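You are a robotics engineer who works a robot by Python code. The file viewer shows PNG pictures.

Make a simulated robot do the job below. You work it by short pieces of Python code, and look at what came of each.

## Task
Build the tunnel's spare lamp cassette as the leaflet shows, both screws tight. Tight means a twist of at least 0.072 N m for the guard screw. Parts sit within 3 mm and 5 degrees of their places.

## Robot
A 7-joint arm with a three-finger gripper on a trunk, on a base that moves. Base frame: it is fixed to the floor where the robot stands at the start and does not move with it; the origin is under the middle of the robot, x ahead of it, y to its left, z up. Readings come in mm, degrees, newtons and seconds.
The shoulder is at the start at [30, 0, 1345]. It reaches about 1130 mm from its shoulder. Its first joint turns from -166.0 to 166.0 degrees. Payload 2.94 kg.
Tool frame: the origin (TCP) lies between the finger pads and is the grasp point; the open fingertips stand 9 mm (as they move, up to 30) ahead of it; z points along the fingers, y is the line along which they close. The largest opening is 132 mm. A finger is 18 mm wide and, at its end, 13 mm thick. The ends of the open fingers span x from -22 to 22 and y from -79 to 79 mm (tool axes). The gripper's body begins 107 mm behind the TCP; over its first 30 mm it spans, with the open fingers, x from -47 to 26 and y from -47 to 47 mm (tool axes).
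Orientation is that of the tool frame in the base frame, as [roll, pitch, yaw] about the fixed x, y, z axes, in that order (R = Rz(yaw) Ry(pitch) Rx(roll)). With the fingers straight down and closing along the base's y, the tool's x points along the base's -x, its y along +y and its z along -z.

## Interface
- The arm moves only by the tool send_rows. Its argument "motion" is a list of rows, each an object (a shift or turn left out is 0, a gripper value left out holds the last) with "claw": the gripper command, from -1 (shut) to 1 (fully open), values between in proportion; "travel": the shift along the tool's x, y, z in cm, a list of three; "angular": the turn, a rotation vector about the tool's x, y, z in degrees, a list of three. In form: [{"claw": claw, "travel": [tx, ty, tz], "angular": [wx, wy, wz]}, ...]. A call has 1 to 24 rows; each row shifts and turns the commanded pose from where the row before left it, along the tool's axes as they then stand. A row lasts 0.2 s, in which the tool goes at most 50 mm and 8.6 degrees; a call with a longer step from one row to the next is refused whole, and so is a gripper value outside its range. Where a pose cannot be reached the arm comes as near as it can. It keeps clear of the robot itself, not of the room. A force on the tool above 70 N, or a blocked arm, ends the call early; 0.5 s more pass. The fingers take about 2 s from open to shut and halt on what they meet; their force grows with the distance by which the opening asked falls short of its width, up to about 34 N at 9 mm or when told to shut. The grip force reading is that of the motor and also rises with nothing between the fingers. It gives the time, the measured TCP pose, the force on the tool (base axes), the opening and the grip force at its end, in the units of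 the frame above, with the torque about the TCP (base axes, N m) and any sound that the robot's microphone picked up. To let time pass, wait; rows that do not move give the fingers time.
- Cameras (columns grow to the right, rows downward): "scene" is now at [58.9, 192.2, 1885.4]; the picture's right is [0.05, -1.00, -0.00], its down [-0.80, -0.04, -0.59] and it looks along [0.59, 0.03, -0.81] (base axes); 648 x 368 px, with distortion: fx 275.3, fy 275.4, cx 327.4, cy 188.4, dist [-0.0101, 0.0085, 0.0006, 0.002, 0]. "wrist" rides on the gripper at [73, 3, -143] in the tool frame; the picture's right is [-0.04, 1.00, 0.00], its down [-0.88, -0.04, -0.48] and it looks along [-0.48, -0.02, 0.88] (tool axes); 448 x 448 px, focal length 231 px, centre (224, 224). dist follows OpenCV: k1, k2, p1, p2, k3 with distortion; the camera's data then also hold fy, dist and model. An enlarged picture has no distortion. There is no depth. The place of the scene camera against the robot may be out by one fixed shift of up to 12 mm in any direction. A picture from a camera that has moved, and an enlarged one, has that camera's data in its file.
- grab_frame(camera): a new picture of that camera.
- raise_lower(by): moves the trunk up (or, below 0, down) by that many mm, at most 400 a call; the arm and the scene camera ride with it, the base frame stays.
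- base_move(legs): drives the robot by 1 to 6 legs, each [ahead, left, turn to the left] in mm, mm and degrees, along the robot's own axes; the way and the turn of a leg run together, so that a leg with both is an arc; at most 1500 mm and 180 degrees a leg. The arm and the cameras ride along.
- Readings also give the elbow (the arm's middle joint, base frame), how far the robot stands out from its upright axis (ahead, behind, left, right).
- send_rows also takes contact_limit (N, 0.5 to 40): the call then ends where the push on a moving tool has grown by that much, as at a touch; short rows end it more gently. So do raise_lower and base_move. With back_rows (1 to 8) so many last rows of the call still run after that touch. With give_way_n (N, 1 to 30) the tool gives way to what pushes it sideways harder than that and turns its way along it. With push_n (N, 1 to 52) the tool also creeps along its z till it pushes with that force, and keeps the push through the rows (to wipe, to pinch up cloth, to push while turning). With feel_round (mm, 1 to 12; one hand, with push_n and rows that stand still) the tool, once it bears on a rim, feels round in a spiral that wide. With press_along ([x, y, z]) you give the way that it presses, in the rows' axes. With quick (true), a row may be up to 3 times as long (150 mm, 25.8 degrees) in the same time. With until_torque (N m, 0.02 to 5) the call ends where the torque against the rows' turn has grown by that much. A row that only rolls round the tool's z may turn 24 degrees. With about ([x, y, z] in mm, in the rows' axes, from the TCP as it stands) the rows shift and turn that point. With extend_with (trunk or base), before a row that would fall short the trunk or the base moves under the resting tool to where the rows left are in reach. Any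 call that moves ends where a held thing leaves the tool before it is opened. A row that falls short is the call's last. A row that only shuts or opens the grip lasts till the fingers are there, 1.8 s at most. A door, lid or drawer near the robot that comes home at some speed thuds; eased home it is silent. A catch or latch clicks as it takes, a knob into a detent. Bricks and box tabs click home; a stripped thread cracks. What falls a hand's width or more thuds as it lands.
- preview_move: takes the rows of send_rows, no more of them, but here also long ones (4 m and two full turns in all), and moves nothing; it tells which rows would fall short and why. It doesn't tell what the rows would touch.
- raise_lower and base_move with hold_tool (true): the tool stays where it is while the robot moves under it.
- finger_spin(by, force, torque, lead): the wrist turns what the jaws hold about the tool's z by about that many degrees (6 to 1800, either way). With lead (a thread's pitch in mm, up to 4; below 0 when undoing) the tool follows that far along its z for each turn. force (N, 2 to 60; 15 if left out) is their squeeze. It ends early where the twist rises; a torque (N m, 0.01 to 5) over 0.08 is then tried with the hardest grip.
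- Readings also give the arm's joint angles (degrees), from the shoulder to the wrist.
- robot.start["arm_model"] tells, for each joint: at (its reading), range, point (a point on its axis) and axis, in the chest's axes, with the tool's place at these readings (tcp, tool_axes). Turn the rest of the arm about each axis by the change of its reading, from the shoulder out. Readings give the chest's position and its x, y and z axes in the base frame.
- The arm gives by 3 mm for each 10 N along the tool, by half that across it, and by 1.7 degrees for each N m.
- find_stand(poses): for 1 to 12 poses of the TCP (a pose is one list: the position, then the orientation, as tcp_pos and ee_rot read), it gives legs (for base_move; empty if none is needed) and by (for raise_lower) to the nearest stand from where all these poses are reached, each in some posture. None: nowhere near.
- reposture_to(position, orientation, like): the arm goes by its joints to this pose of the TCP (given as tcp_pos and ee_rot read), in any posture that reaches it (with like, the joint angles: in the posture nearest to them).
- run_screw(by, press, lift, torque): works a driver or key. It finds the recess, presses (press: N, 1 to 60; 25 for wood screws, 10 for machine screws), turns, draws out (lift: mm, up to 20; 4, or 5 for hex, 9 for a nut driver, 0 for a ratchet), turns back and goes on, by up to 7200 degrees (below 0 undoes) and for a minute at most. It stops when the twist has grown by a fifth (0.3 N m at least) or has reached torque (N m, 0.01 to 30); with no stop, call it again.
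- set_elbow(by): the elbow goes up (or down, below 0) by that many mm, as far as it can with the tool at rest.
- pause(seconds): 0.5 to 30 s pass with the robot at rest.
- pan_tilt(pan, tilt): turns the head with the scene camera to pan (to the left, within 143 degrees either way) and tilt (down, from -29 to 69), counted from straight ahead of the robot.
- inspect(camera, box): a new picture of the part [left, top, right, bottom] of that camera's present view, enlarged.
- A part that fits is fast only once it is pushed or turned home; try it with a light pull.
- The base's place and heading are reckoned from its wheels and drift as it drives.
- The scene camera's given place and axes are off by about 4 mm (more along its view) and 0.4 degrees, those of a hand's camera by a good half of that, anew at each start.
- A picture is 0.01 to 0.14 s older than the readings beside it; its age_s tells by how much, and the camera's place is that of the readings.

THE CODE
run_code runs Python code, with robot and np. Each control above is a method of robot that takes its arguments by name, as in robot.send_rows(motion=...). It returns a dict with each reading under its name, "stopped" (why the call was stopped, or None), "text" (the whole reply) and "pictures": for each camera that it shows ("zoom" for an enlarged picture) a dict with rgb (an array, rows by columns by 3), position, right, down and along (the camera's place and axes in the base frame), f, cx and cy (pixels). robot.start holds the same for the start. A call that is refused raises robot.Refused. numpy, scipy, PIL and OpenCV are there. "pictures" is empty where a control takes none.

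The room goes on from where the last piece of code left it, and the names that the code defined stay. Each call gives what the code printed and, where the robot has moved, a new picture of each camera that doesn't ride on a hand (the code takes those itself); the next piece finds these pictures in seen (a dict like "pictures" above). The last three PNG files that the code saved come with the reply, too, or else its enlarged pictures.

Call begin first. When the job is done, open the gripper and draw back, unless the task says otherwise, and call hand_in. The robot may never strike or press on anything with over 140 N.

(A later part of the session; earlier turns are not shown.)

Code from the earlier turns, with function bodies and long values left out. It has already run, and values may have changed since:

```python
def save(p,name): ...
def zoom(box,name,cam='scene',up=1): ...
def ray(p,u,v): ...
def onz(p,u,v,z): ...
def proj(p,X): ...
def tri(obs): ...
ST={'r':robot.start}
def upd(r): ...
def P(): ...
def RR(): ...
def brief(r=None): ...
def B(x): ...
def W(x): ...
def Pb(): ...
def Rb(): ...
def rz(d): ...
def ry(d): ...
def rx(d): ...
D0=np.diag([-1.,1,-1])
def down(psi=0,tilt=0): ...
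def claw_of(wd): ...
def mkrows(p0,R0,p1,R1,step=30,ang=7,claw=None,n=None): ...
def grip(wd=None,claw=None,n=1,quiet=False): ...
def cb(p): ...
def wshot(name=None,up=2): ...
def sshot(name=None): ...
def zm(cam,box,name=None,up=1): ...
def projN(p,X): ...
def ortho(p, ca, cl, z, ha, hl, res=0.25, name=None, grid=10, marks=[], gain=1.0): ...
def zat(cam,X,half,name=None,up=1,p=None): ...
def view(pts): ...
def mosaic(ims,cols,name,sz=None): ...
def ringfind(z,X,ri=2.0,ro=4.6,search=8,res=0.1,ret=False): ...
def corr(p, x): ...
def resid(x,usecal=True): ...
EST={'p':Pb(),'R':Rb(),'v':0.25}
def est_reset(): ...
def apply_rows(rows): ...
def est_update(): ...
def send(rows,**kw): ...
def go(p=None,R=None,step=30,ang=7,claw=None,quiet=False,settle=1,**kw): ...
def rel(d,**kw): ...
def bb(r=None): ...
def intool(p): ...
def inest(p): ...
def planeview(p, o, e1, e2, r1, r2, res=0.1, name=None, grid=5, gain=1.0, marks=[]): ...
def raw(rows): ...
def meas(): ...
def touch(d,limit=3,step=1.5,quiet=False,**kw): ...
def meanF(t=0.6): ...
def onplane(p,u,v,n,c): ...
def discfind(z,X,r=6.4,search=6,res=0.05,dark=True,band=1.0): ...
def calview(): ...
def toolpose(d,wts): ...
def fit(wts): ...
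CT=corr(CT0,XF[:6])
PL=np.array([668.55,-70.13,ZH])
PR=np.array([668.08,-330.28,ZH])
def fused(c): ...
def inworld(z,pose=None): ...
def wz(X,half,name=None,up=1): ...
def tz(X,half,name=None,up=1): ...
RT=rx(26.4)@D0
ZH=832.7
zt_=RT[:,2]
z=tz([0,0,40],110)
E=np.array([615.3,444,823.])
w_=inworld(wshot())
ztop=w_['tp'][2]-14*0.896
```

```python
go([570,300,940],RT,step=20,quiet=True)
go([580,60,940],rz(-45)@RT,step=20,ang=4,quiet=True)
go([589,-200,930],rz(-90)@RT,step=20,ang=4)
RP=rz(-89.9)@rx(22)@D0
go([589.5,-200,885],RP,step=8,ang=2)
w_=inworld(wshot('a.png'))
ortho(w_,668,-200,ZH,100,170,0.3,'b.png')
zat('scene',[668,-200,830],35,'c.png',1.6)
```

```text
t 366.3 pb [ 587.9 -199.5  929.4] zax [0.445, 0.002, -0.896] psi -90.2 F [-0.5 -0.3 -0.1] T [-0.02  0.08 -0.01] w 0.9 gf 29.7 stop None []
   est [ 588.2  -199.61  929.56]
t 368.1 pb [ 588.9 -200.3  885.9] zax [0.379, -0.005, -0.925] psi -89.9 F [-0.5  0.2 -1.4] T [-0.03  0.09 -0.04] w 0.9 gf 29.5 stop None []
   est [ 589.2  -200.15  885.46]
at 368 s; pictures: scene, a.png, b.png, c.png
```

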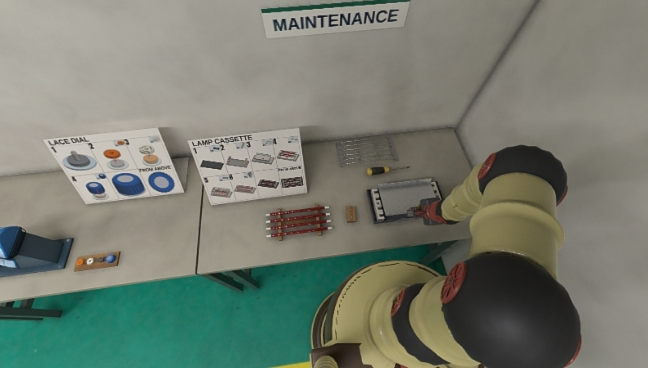

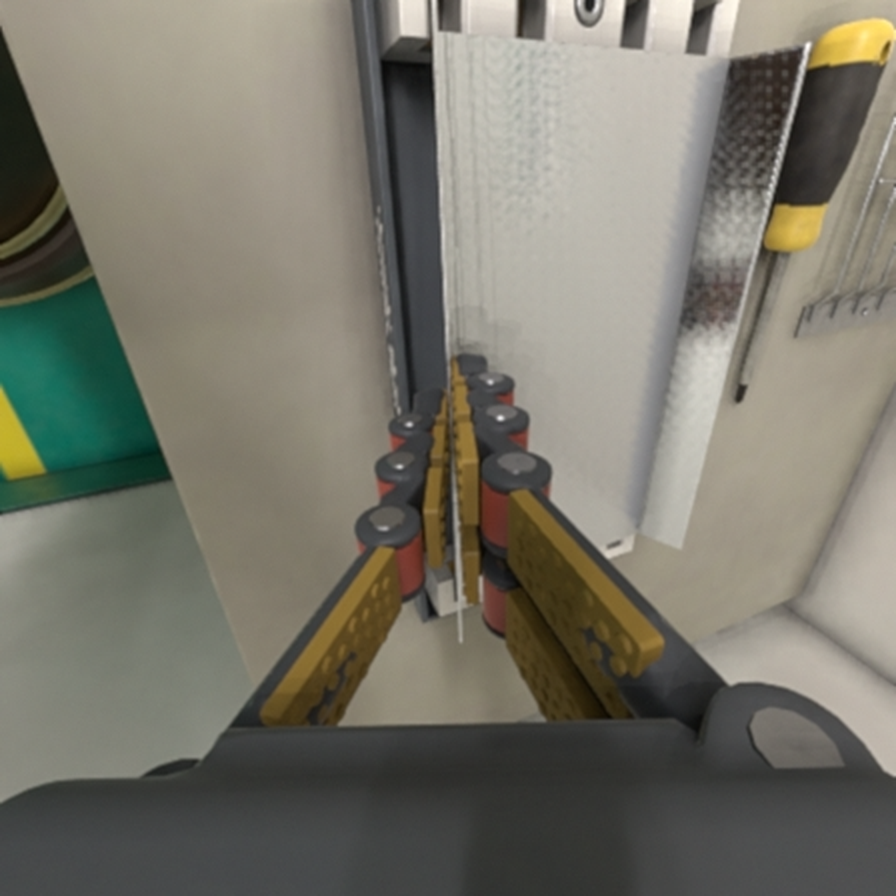

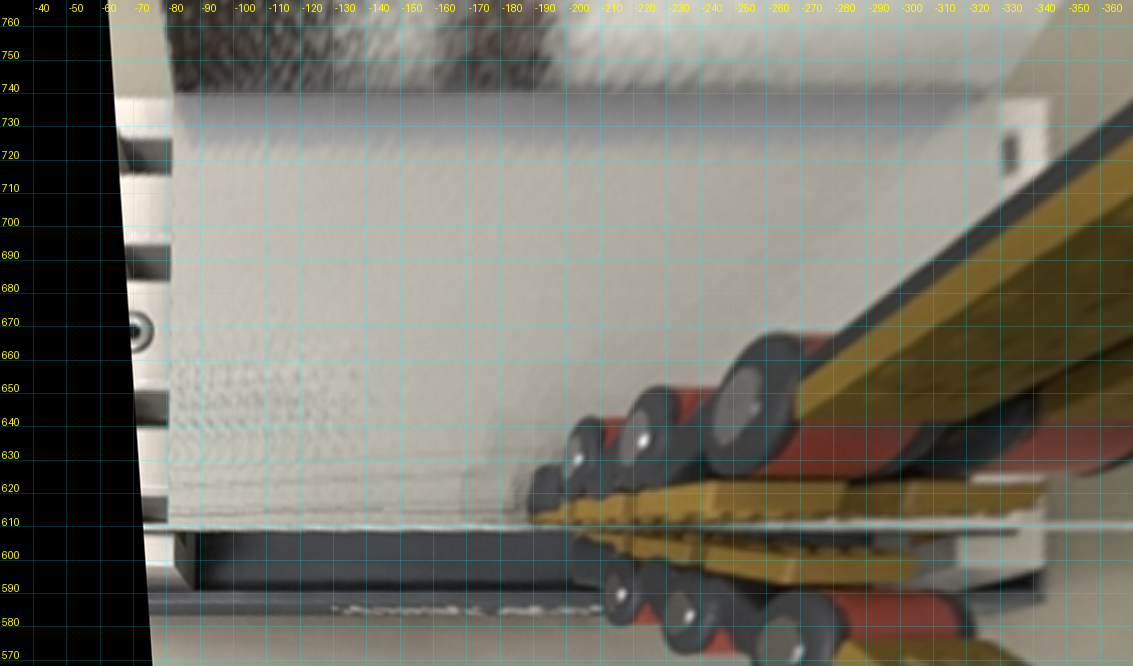

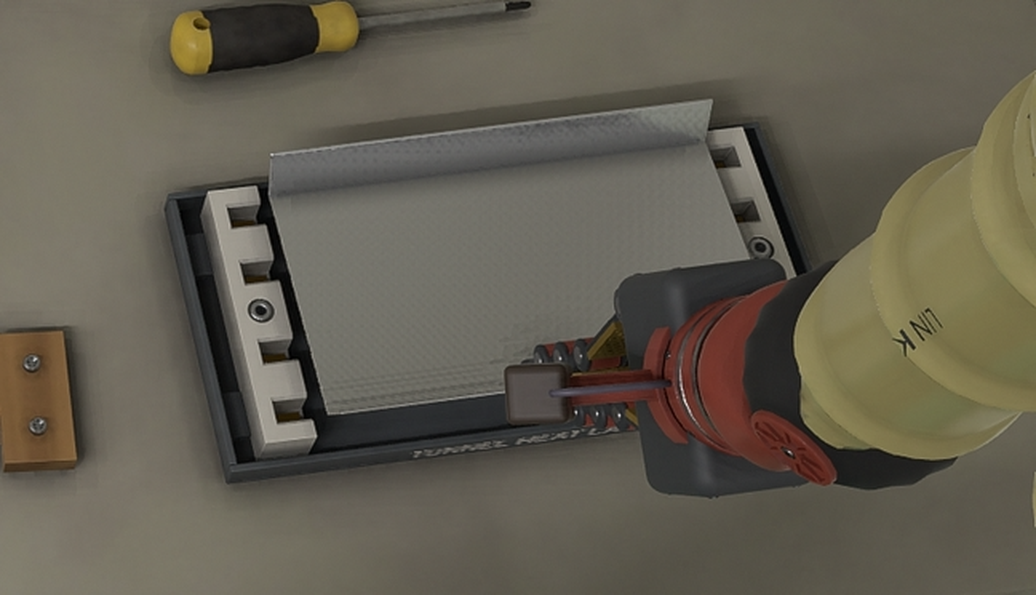

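```python
r=touch([0,0,-11],limit=3,step=2)
z=wz([668,-85,ZH],110); ortho(z,668,-95,ZH,90,35,0.18,'a.png')
z=wz([700,-315,ZH],70); ortho(z,700,-315,ZH,60,35,0.15,'b.png')
zat('scene',[668,-200,830],30,'c.png',1.6)
```

```text
t 369.7 pb [ 589.9 -201.2  873.5] zax [0.375, -0.003, -0.927] psi -89.8 F [ 0.5  0.  -0.4] T [-0.01  0.08  0.03] w 0.9 gf 30.2 stop None []
at 370 s; pictures: scene, a.png, b.png, c.png
```

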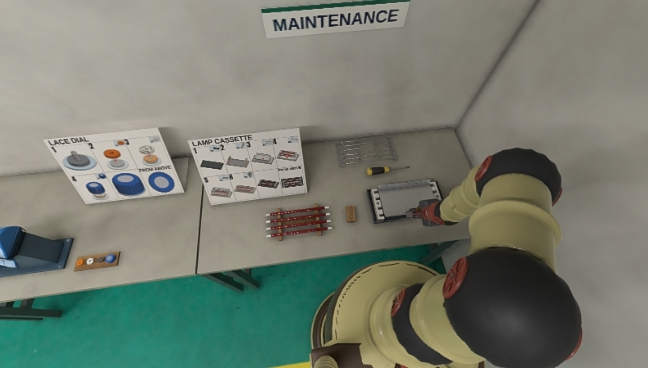

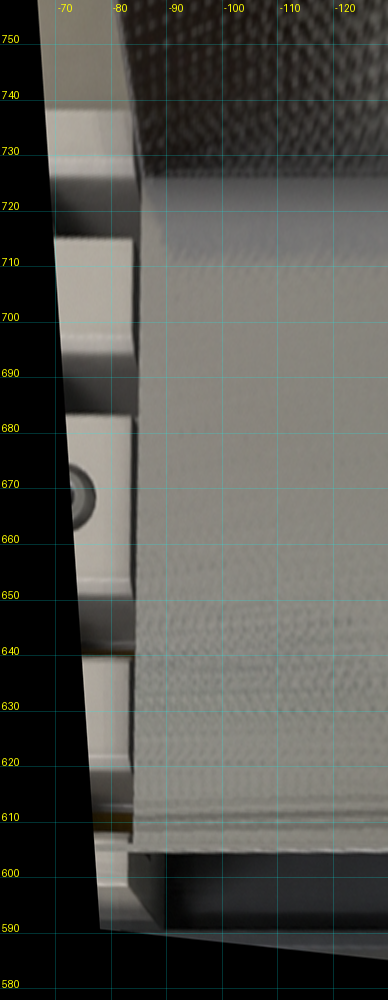

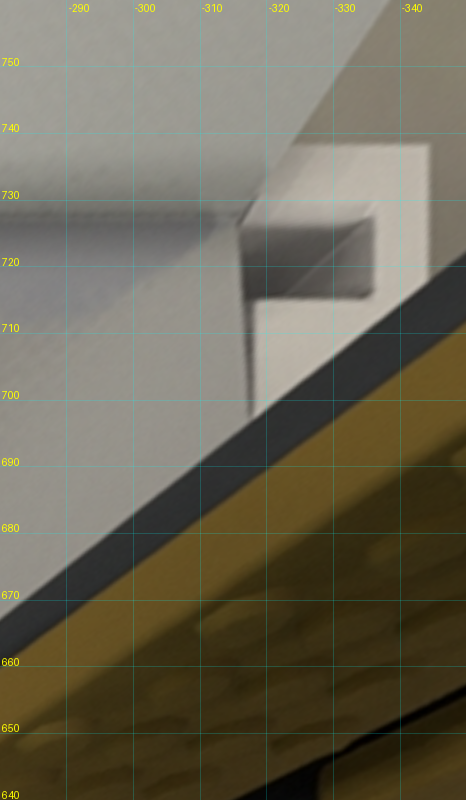

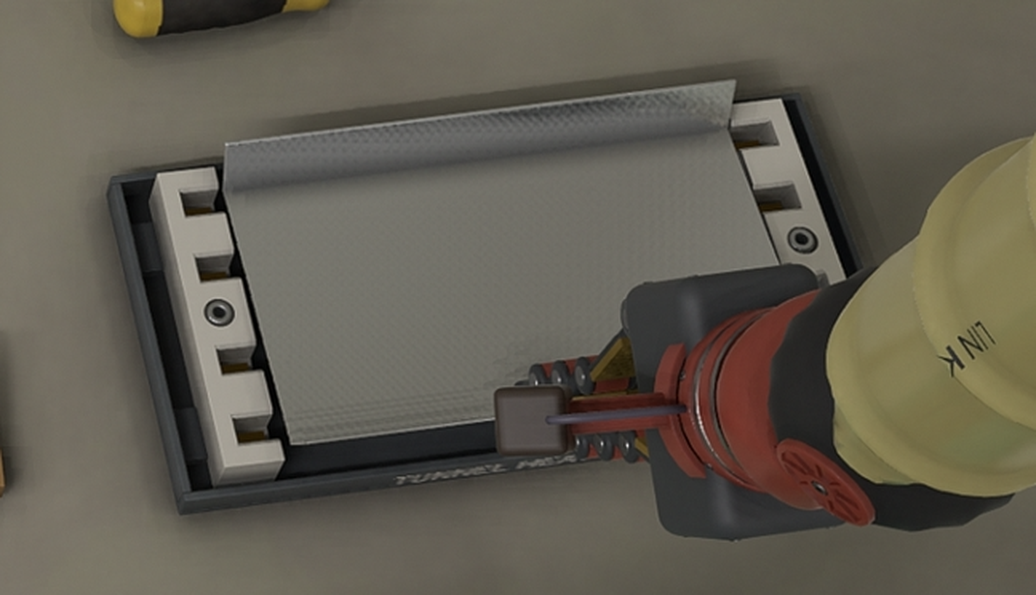

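```python
rel([2.3,0,-3],step=2,quiet=True)
r=touch([0,0,-36],limit=2.5,step=1.5); print(meanF(),ST['r']['wrist_torque'])
wshot('a.png')
zat('scene',[668,-200,830],30,'c.png',1.6)
```

```text
t 374.2 pb [ 591.3 -200.2  847.9] zax [0.375, -0.003, -0.927] psi -89.8 F [ 0.2 -0.8 -1.4] T [0.01 0.08 0.03] w 0.9 gf 29.9 stop stopped in row 17: the force on the tool changed by as much as was asked; the commanded pose now lies on the row's line, as far along as the tool got ["stopped in row 17: the force on the tool changed by as much as was asked; the commanded pose now lies on the row's line, as far along as the tool got"]
[ 0.01 -0.17 -1.21] [-0.01, 0.08, 0.01]
at 375 s; pictures: scene, a.png, c.png
```

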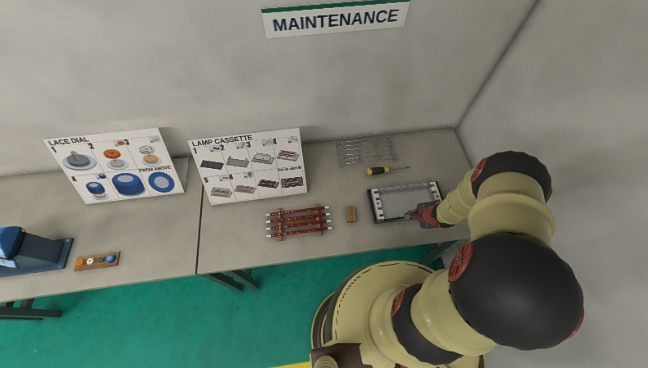

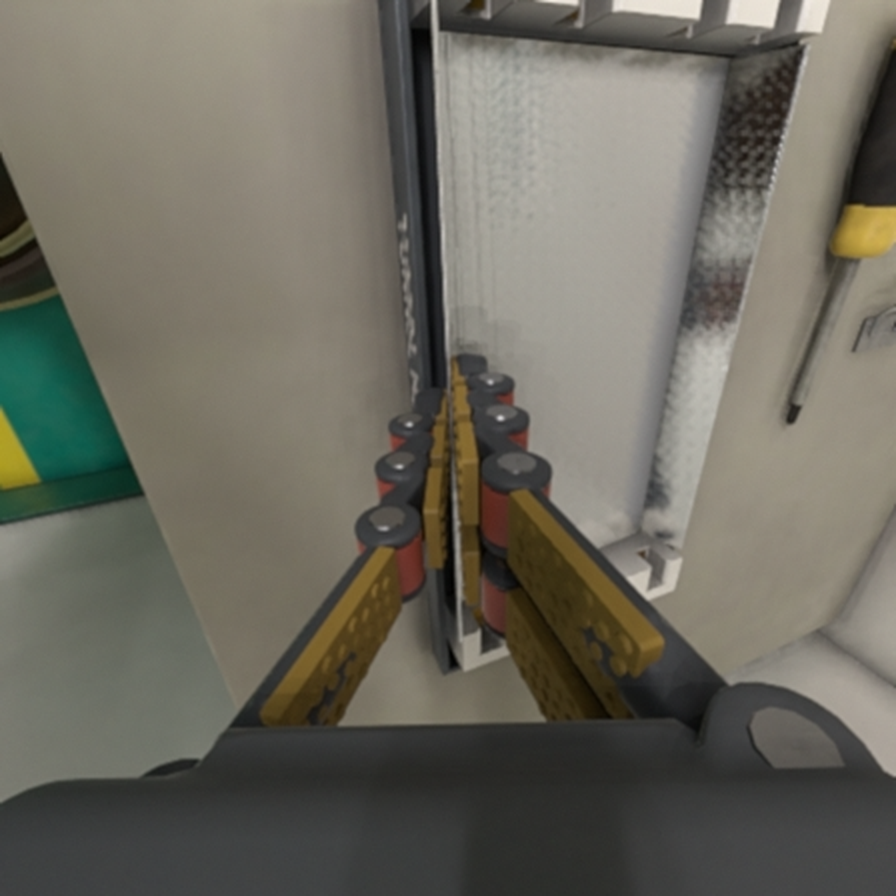

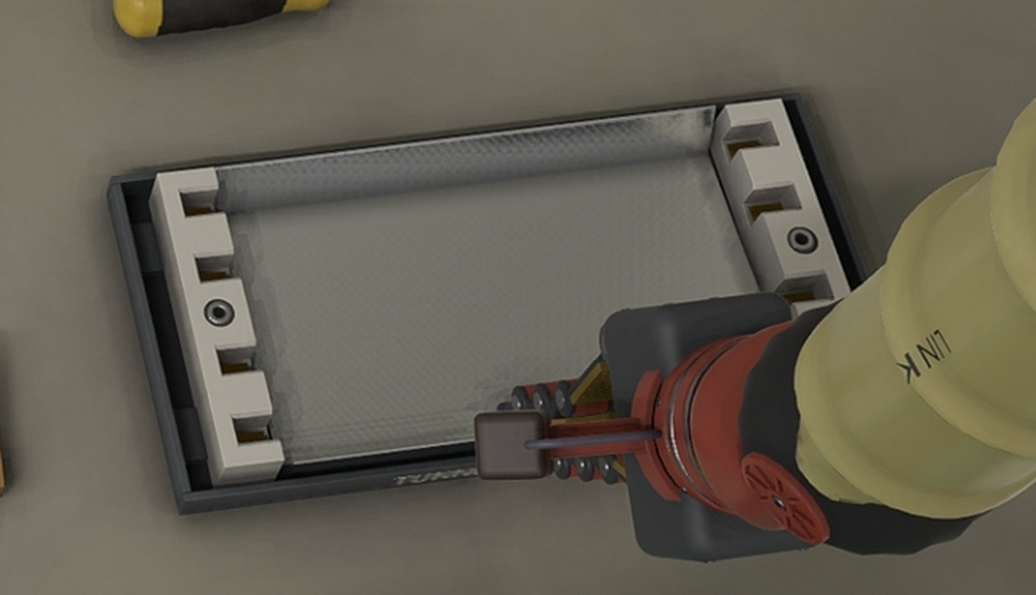

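```python
r=touch([0,0,-6],limit=3.5,step=0.75); print(meanF(),B(ST['r']['wrist_torque']))
z=tz([20,0,30],60,'a.png',2)
```

```text
t 375.9 pb [ 591.1 -200.3  847.9] zax [0.373, -0.003, -0.928] psi -89.8 F [-0.6  0.1 -0.8] T [0.02 0.07 0.03] w 0.9 gf 29.9 stop stopped in row 3: the force on the tool changed by as much as was asked; the commanded pose now lies on the row's line, as far along as the tool got ["stopped in row 3: the force on the tool changed by as much as was asked; the commanded pose now lies on the row's line, as far along as the tool got"]
[-0.12  0.34 -0.71] [0.01 0.1  0.02]
at 376 s; pictures: scene, a.png
```

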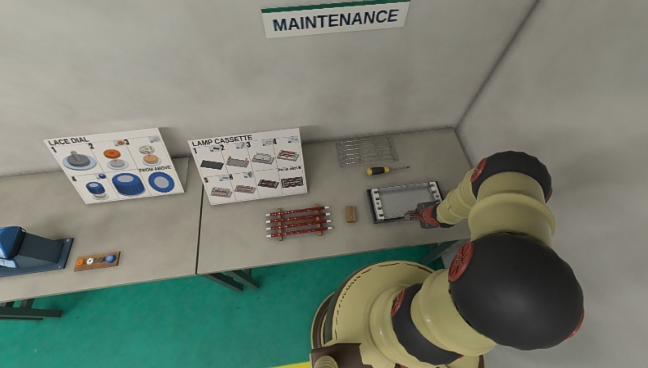

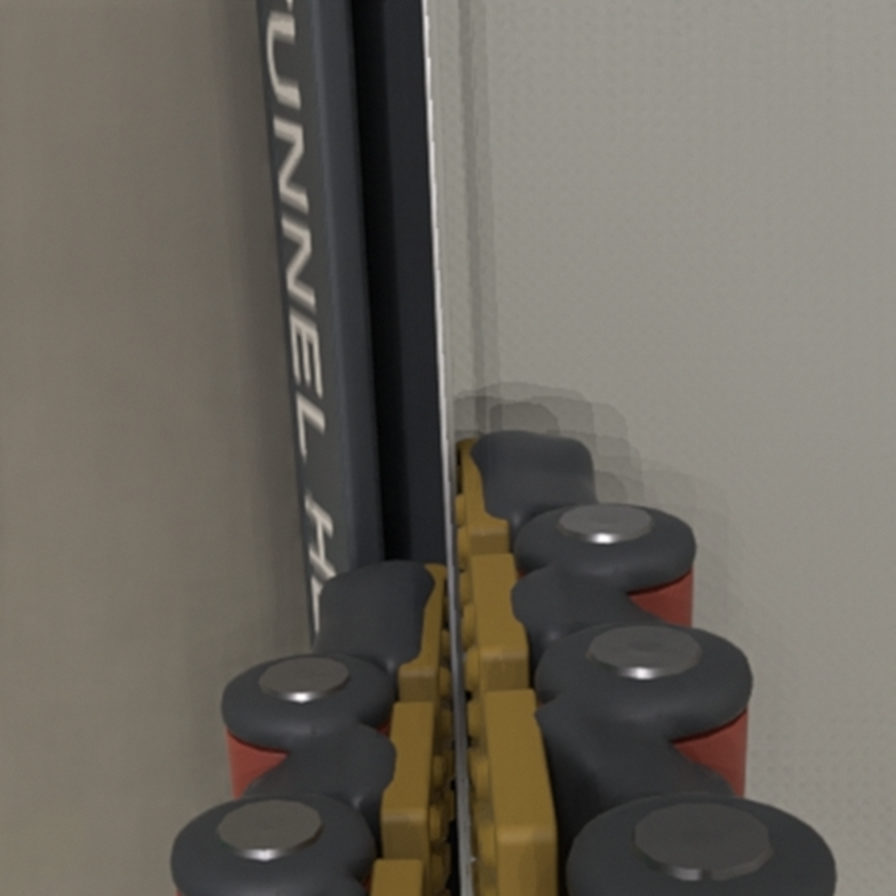

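```python
rel([0,0,1],quiet=True)
grip(4.5,n=3); wshot('b.png')
zt2=EST['R'][:,2]
r=touch(-zt2*12,limit=4,step=2); rel(-zt2*40,step=8,quiet=True)
grip(claw=1,quiet=True)
go([640,-200,960],down(-90),quiet=True); go([735,-200,975],down(0))
z=wz([668,-200,820],170); ortho(z,668,-200,826,90,170,0.3,'a.png')
```

```text
t 377.9 pb [ 591.3 -201.   848.3] zax [0.378, -0.0, -0.926] psi -89.8 F [-0.1 -0.1 -0.1] T [-0.01  0.07 -0.02] w 1.0 gf 3.1 stop None ['mean force: [-0.12, -0.21, -0.91]']
t 379.6 pb [ 587.1 -201.3  861. ] zax [0.376, -0.0, -0.927] psi -89.8 F [ 0.2  0.9 -0.6] T [ 0.02  0.05 -0.03] w 1.9 gf 3.7 stop None []
est jump [-13.57  -0.83 -14.2 ]
t 388.8 pb [ 732.2 -198.9  974. ] zax [0.0, -0.005, -1.0] psi 0.4 F [0.6 0.1 0.3] T [ 0.01 -0.   -0.03] w 131.8 gf 0.0 stop None []
   est [ 732.94 -199.17  974.26]
at 389 s; pictures: scene, b.png, a.png
```

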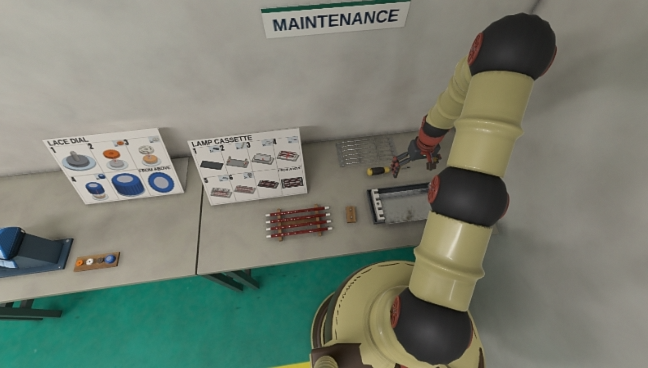

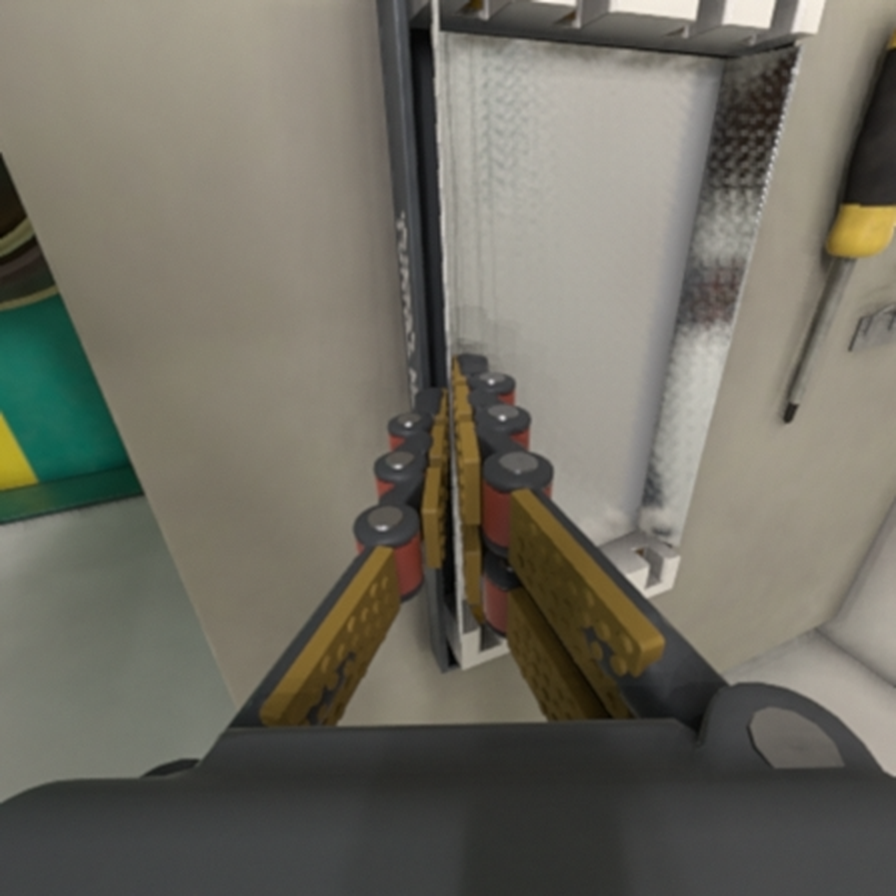

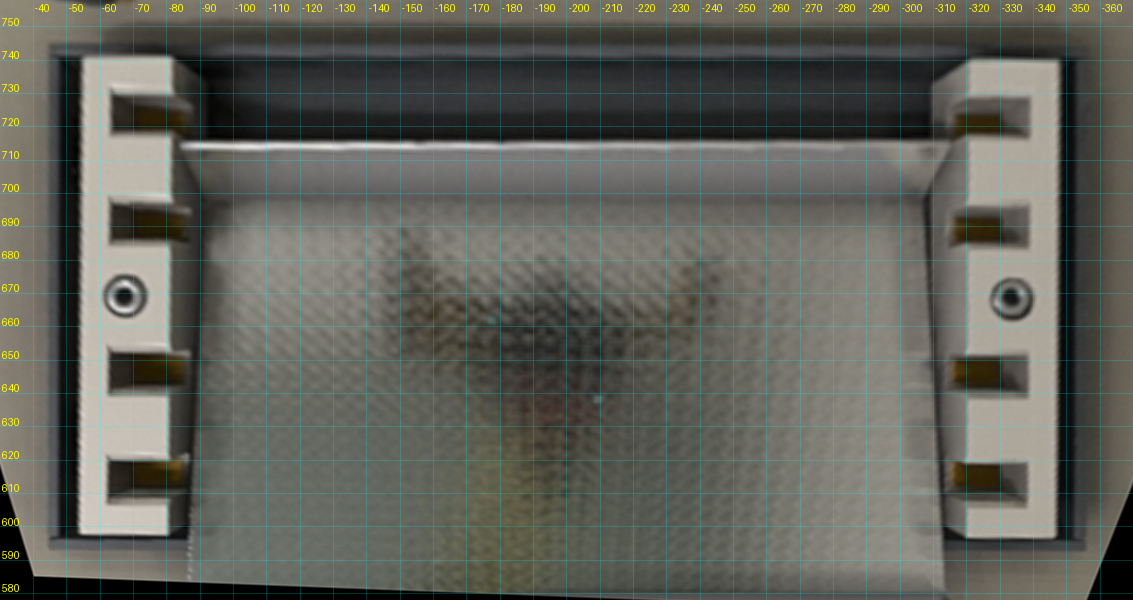

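```python
print(ST['r']['text'])
go([660,-200,990],down(0))
z=wz([640,-200,820],170); ortho(z,650,-200,826,110,170,0.3,'a.png'); rfA=z
go([680,-40,990],down(-90))
z=wz([640,-200,820],120,'b.png',2); rfB=z
zat('scene',[640,-200,830],30,'c.png',1.6)
```

```text
t: 388.8
tcp_pos: [758.5, 18.6, 974.0]
ee_rot: [-179.7, 0.0, -163.0]
force: [0.5, 0.3, 0.3]
wrist_torque: [0.01, 0.0, -0.03]
gripper_width: 131.8
grasp_force: 0.0
joint angles: [23.7, 57.0, -11.7, 113.2, -0.5, 21.1, -23.5]
elbow: [562.4, 42.9, 1616.4]
joints allow a turn about the tool's z of: [190.0, -150.0]
trunk travel left (down, up): [-429.0, 111.0]
robot x, y, heading: [156.7, 78.2, 16.5]
stands out: [617.0, 297.0, 271.0, 318.0]
chest position: [168.0, 80.9, 1365.5]
chest axes: [[0.9577, 0.2876, -0.0055], [-0.2876, 0.9578, 0.0011], [0.0055, 0.0006, 1.0]]
head pan, tilt: [-8.0, 62.0]
t 390.2 pb [ 660.9 -198.7  989.6] zax [0.002, 0.003, -1.0] psi -0.3 F [-0.4 -0.8 -1.1] T [-0.03 -0.03  0.01] w 131.8 gf 0.1 stop None []
   est [ 660.47 -199.29  989.78]
t 393.8 pb [678.8 -39.6 989. ] zax [-0.002, 0.003, -1.0] psi -90.1 F [0.9 0.6 0.4] T [ 0.02 -0.01  0.02] w 131.8 gf 0.2 stop None []
   est [679.11 -39.69 989.27]
at 394 s; pictures: scene, a.png, b.png, c.png
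```

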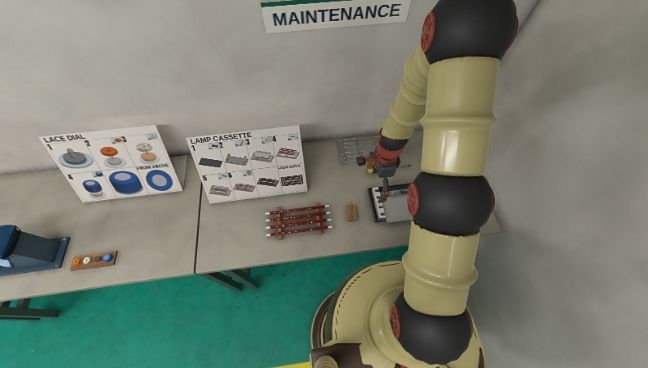

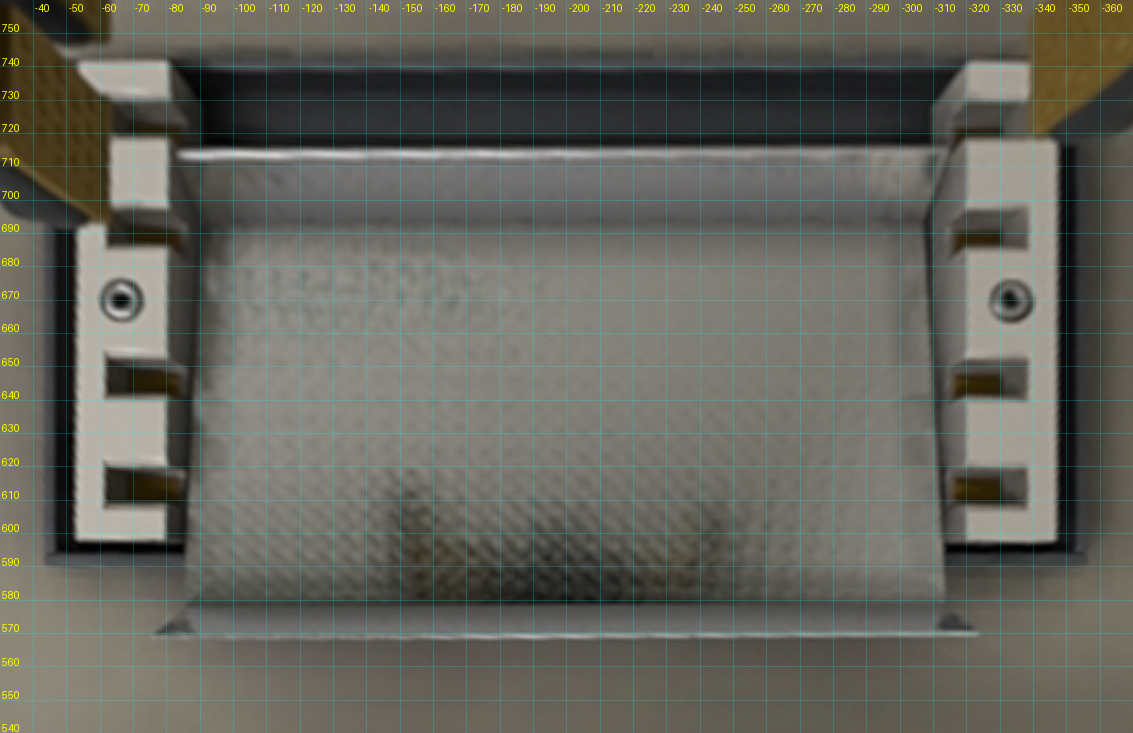

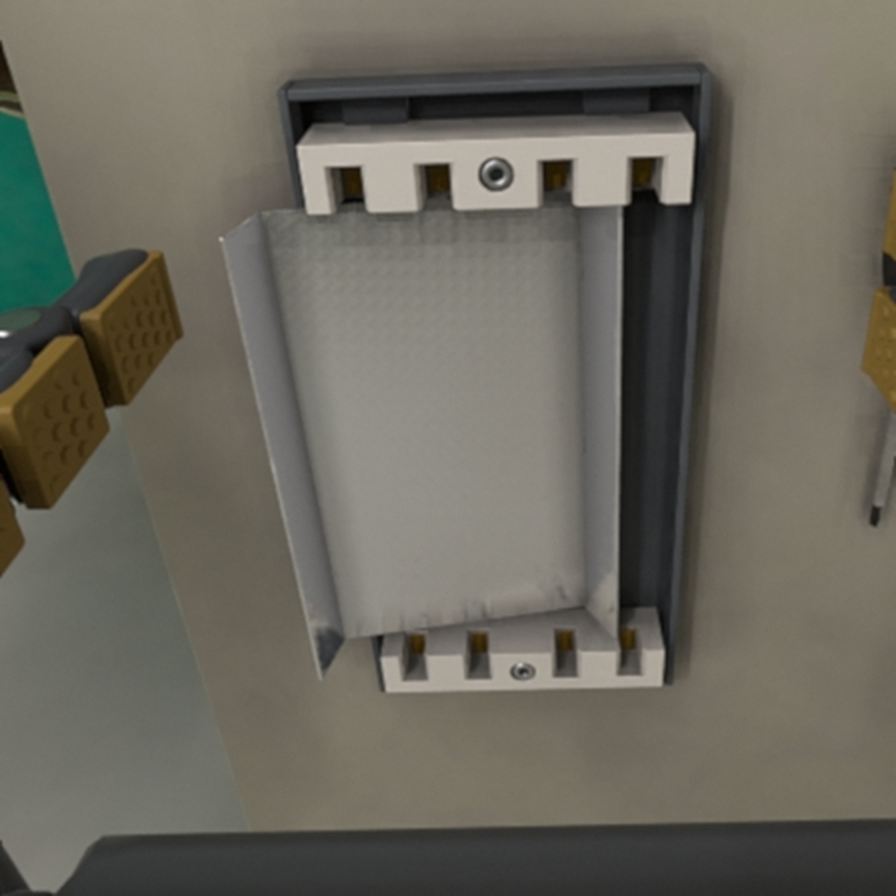

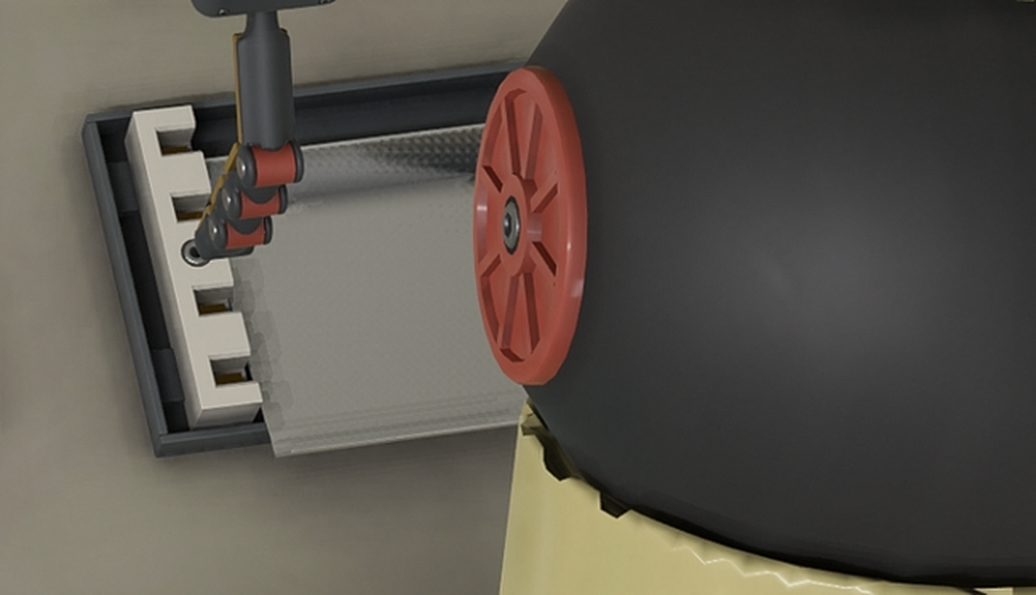

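```python
grip(2,quiet=True)
go([680,-200,900],down(-90),quiet=True); go([682,-200,850],quiet=True,step=12)
r=touch([0,0,-7],limit=3,step=1.5)
r=touch([32,0,0],limit=4,step=2); print(meanF())
w_=inworld(wshot('a.png'))
```

```text
t 401.8 pb [ 681.5 -200.3  843.2] zax [-0.002, 0.002, -1.0] psi -90.0 F [ 0.3  0.4 -0.2] T [ 0.01 -0.    0.03] w 0.1 gf 27.5 stop None []
t 405.4 pb [ 712.9 -200.9  845.7] zax [-0.002, 0.0, -1.0] psi -90.0 F [ 0.5 -0.5 -0.8] T [0.   0.01 0.02] w 0.1 gf 27.7 stop None []
[-0.08 -0.05 -0.01]
at 406 s; pictures: scene, a.png
```

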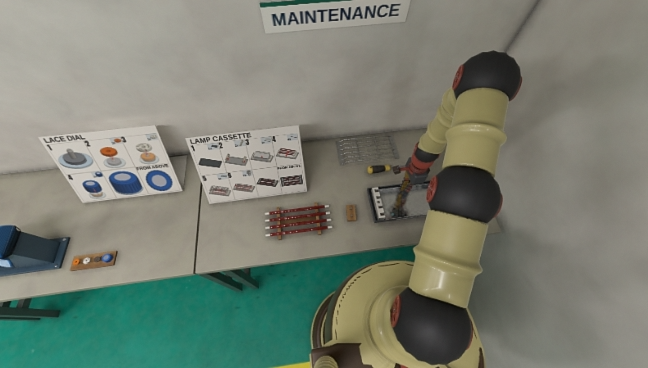

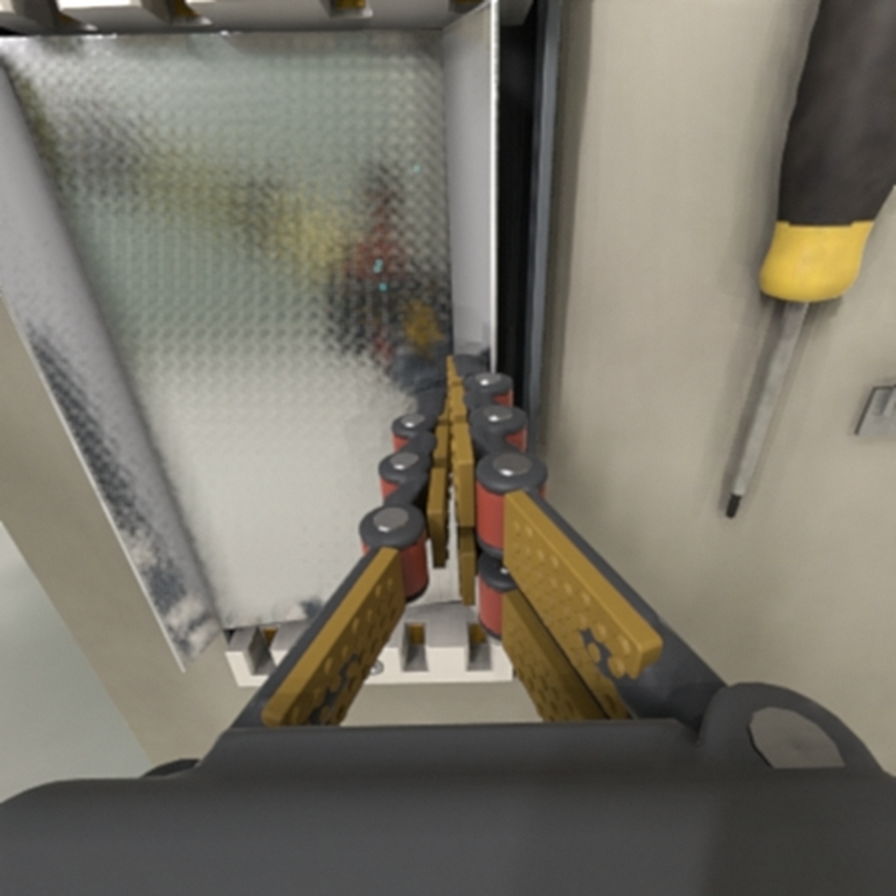

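```python
def flangeA(zt=826):
    z=wz([730,-130,zt],80); im=ortho(z,735,-130,zt,25,20,0.1).astype(float).mean((1,2))
    return z,760-(np.argmax(im)+0.5)*0.1
print(flangeA()[1])
for i in range(3):
    r=touch([3,0,0],limit=4,step=1); print(meanF(),flangeA()[1])
w_=inworld(wshot('a.png'))
```

```text
728.05
t 407.0 pb [ 715.6 -199.2  844.1] zax [-0.002, 0.002, -1.0] psi -90.0 F [-0.1 -0.1 -1. ] T [-0.02 -0.01  0.01] w 0.1 gf 27.2 stop None []
[ 0.04 -0.07  0.2 ] 736.55
t 408.7 pb [ 719.6 -200.   843.9] zax [-0.002, 0.002, -1.0] psi -90.0 F [0.4 0.1 0.3] T [-0.02  0.02  0.  ] w 0.1 gf 27.6 stop None []
[ 0.08 -0.22  0.08] 736.65
t 410.3 pb [ 722.6 -200.   844.8] zax [-0.002, 0.0, -1.0] psi -90.0 F [ 0.5 -0.8 -0.1] T [-0.01  0.   -0.04] w 0.1 gf 27.9 stop None []
[ 0.13 -0.16 -0.09] 737.65
at 411 s; pictures: scene, a.png
```

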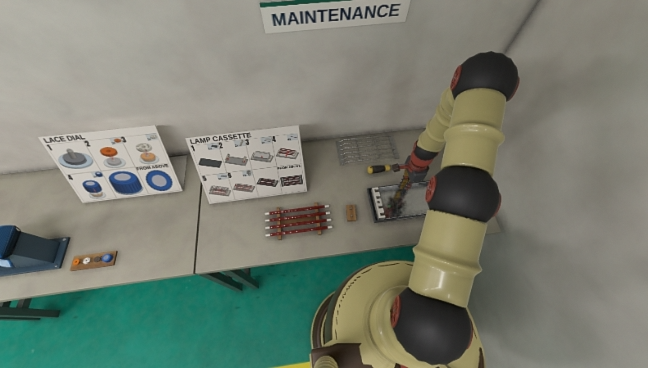

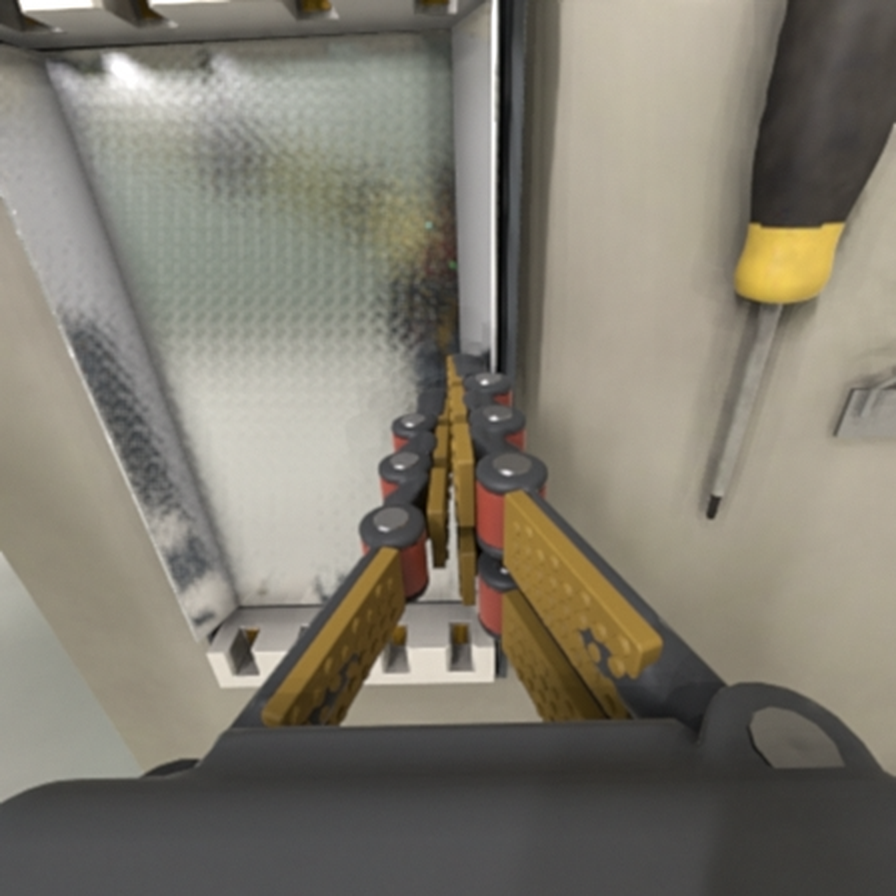

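```python
r=touch([2.8,0,0],limit=4,step=0.7); print(meanF(),flangeA()[1])
rel([-10,0,3],step=4,quiet=True); rel([0,0,60],step=15,quiet=True); grip(claw=1,quiet=True)
go([738,-200,1000],down(0))
z=wz([668,-200,820],150); ortho(z,668,-200,827,90,170,0.3,'a.png')
```

```text
t 412.2 pb [ 725.1 -200.7  844.4] zax [-0.002, 0.0, -1.0] psi -90.0 F [-0.9  0.2 -0.1] T [-0.02 -0.   -0.05] w 0.1 gf 28.0 stop None []
[-0.26 -0.2   0.64] 739.65
t 420.6 pb [ 737.7 -198.9 1001.2] zax [0.002, -0.003, -1.0] psi 0.4 F [-0.6  0.4  0.2] T [ 0.02 -0.01  0.02] w 132.3 gf 0.0 stop None []
   est [ 737.82 -199.21 1000.82]
at 421 s; pictures: scene, a.png
```

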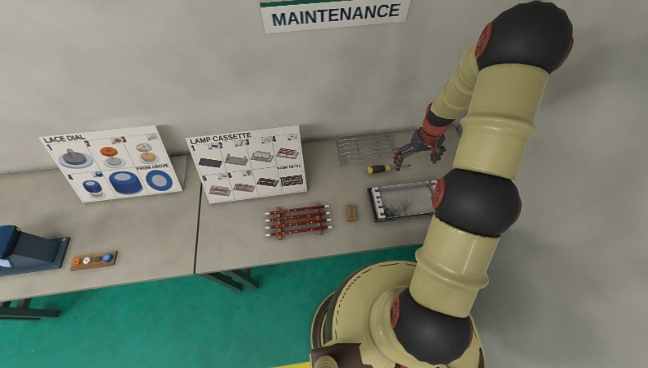

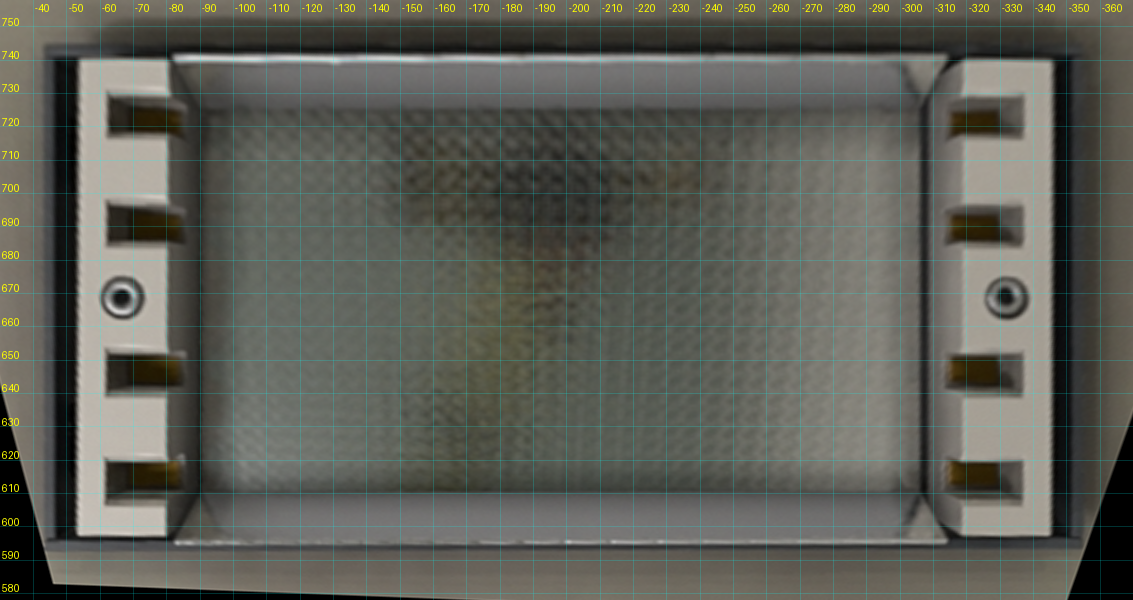

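```python
go([700,0,980],down(-45),quiet=True); go([660,270,960],down(-90),quiet=True)
go([640,320,900],down(-90))
zL=wz([640,395,819],100); ortho(zL,640,390,819,65,30,0.14,'a.png',grid=5)
zR=wz([640,145,819],70)
go([640,75,900],down(-90))
zR2=wz([640,145,819],100); I1=ortho(zR2,640,150,819,65,30,0.14,'b.png',grid=5); ortho(zR,640,150,819,65,30,0.14,'c.png',grid=5)
```

```text
t 426.9 pb [639.3 319.8 901.2] zax [0.0, 0.002, -1.0] psi -90.2 F [-0.6 -0.2 -0.4] T [ 0.01 -0.03 -0.04] w 132.3 gf 0.0 stop None []
   est [639.62 319.88 900.66]
t 429.8 pb [639.7  75.9 899.2] zax [0.0, 0.002, -1.0] psi -90.2 F [ 0.5  0.3 -0.1] T [ 0.02  0.02 -0.02] w 132.3 gf 0.0 stop None []
   est [639.83  75.59 899.47]
at 430 s; pictures: scene, a.png, b.png, c.png
```

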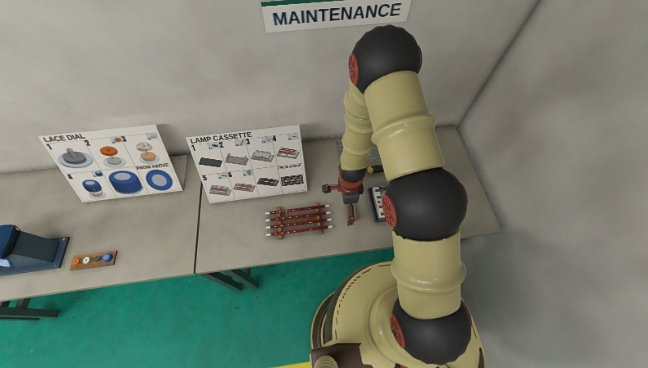

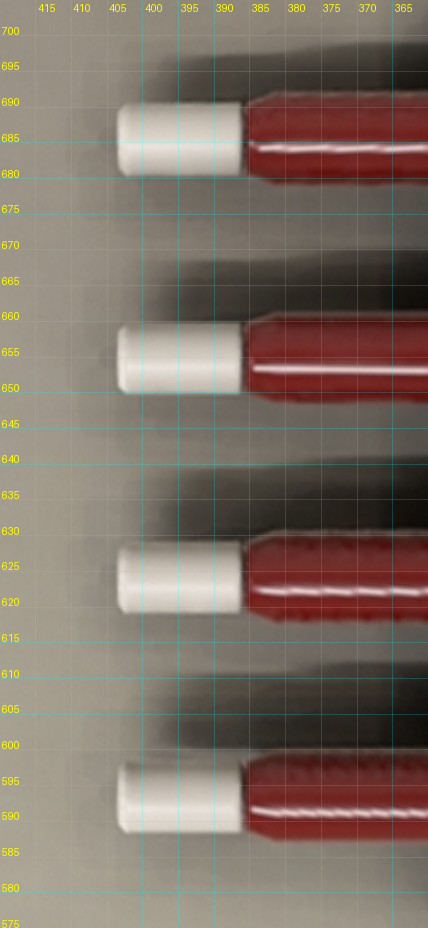

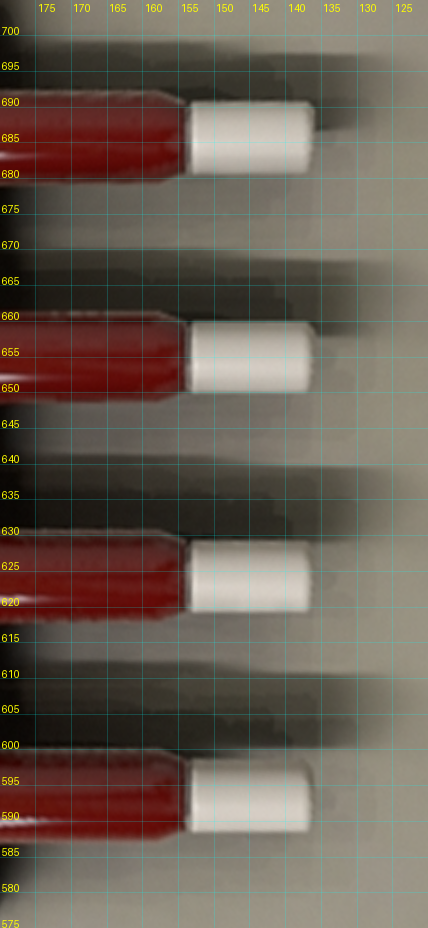

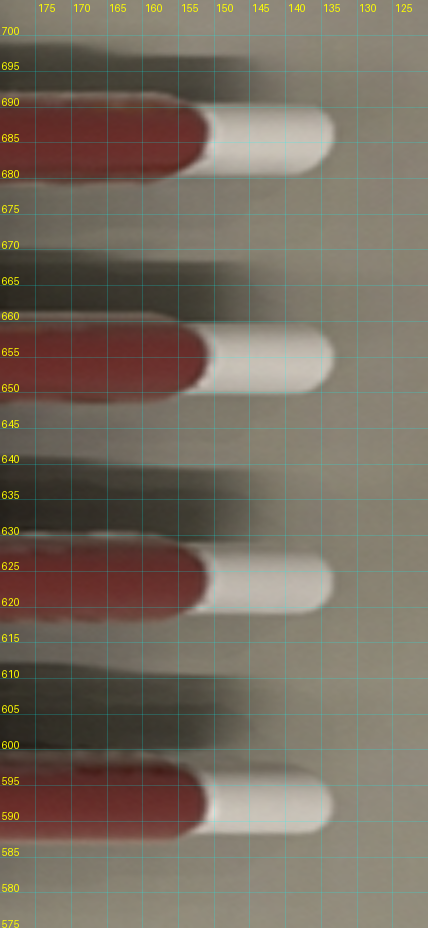

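```python
LA=[593.4,624.2,654.9,685.5]; ZL=817.6
def lamp_pick(a):
    grip(19,quiet=True)
    go([a,290,900],down(-90),quiet=True); go([a,290,862],quiet=True,step=12)
    z=wz([a,330,ZL],110)
    im=ortho(z,a,370,ZL,12,10,0.1).astype(float); red=(im[...,0]-im[...,1]>25)|(im.min(2)>170)
    rows_=np.where(red.mean(1)>0.5)[0]; am=a+12-(rows_.min()+rows_.max()+1)/2*0.1
    print('lamp at',am,'width',(rows_.max()-rows_.min())*0.1,'tcp',z['tp'])
    if abs(am-a)>3 or not 10<(rows_.max()-rows_.min())*0.1<15: print('unexpected'); wshot('a.png'); return False
    rel([am-z['tp'][0],0,0],quiet=True)
    r=touch([0,0,ZL-3.5+28.7-EST['p'][2]],limit=3,step=2)
    if r['stopped']: return False
    r=grip(5,n=3)
    rel([0,0,10],step=3,quiet=True); rel([0,0,45],step=10); print(meanF())
    return True
ok=lamp_pick(LA[0])
wshot('a.png')
z=tz([110,0,25],37); I1=planeview(z,[0,0,25.2],[0,1,0],[-1,0,0],(-15,15),(-125,-85),0.08)
z=tz([-150,0,25],37); I2=planeview(z,[0,0,25.2],[0,1,0],[-1,0,0],(-15,15),(128,168),0.08)
mosaic([I1,I2],2,'b.png')
```

```text
lamp at 593.8 width 12.100000000000001 tcp [593.04 289.77 861.2 ]
t 438.3 pb [593.3 290.1 842.6] zax [0.002, -0.002, -1.0] psi -90.0 F [-0.4  0.1 -0.2] T [-0.01 -0.03 -0.02] w 19.3 gf 0.1 stop None []
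t 439.9 pb [593.6 289.2 843.4] zax [0.002, -0.002, -1.0] psi -90.0 F [ 1.  -0.4  1.7] T [-0.01 -0.03 -0.03] w 12.8 gf 26.2 stop None ['mean force: [0.6, -0.32, 1.0]']
t 442.7 pb [593.  289.2 897.4] zax [0.002, -0.002, -1.0] psi -90.0 F [ 0.  -0.6  0. ] T [ 0.02 -0.01 -0.01] w 12.8 gf 25.7 stop None []
   est [593.41 289.46 897.39]
[-0.26  0.01 -0.29]
at 443 s; pictures: scene, a.png, b.png
```

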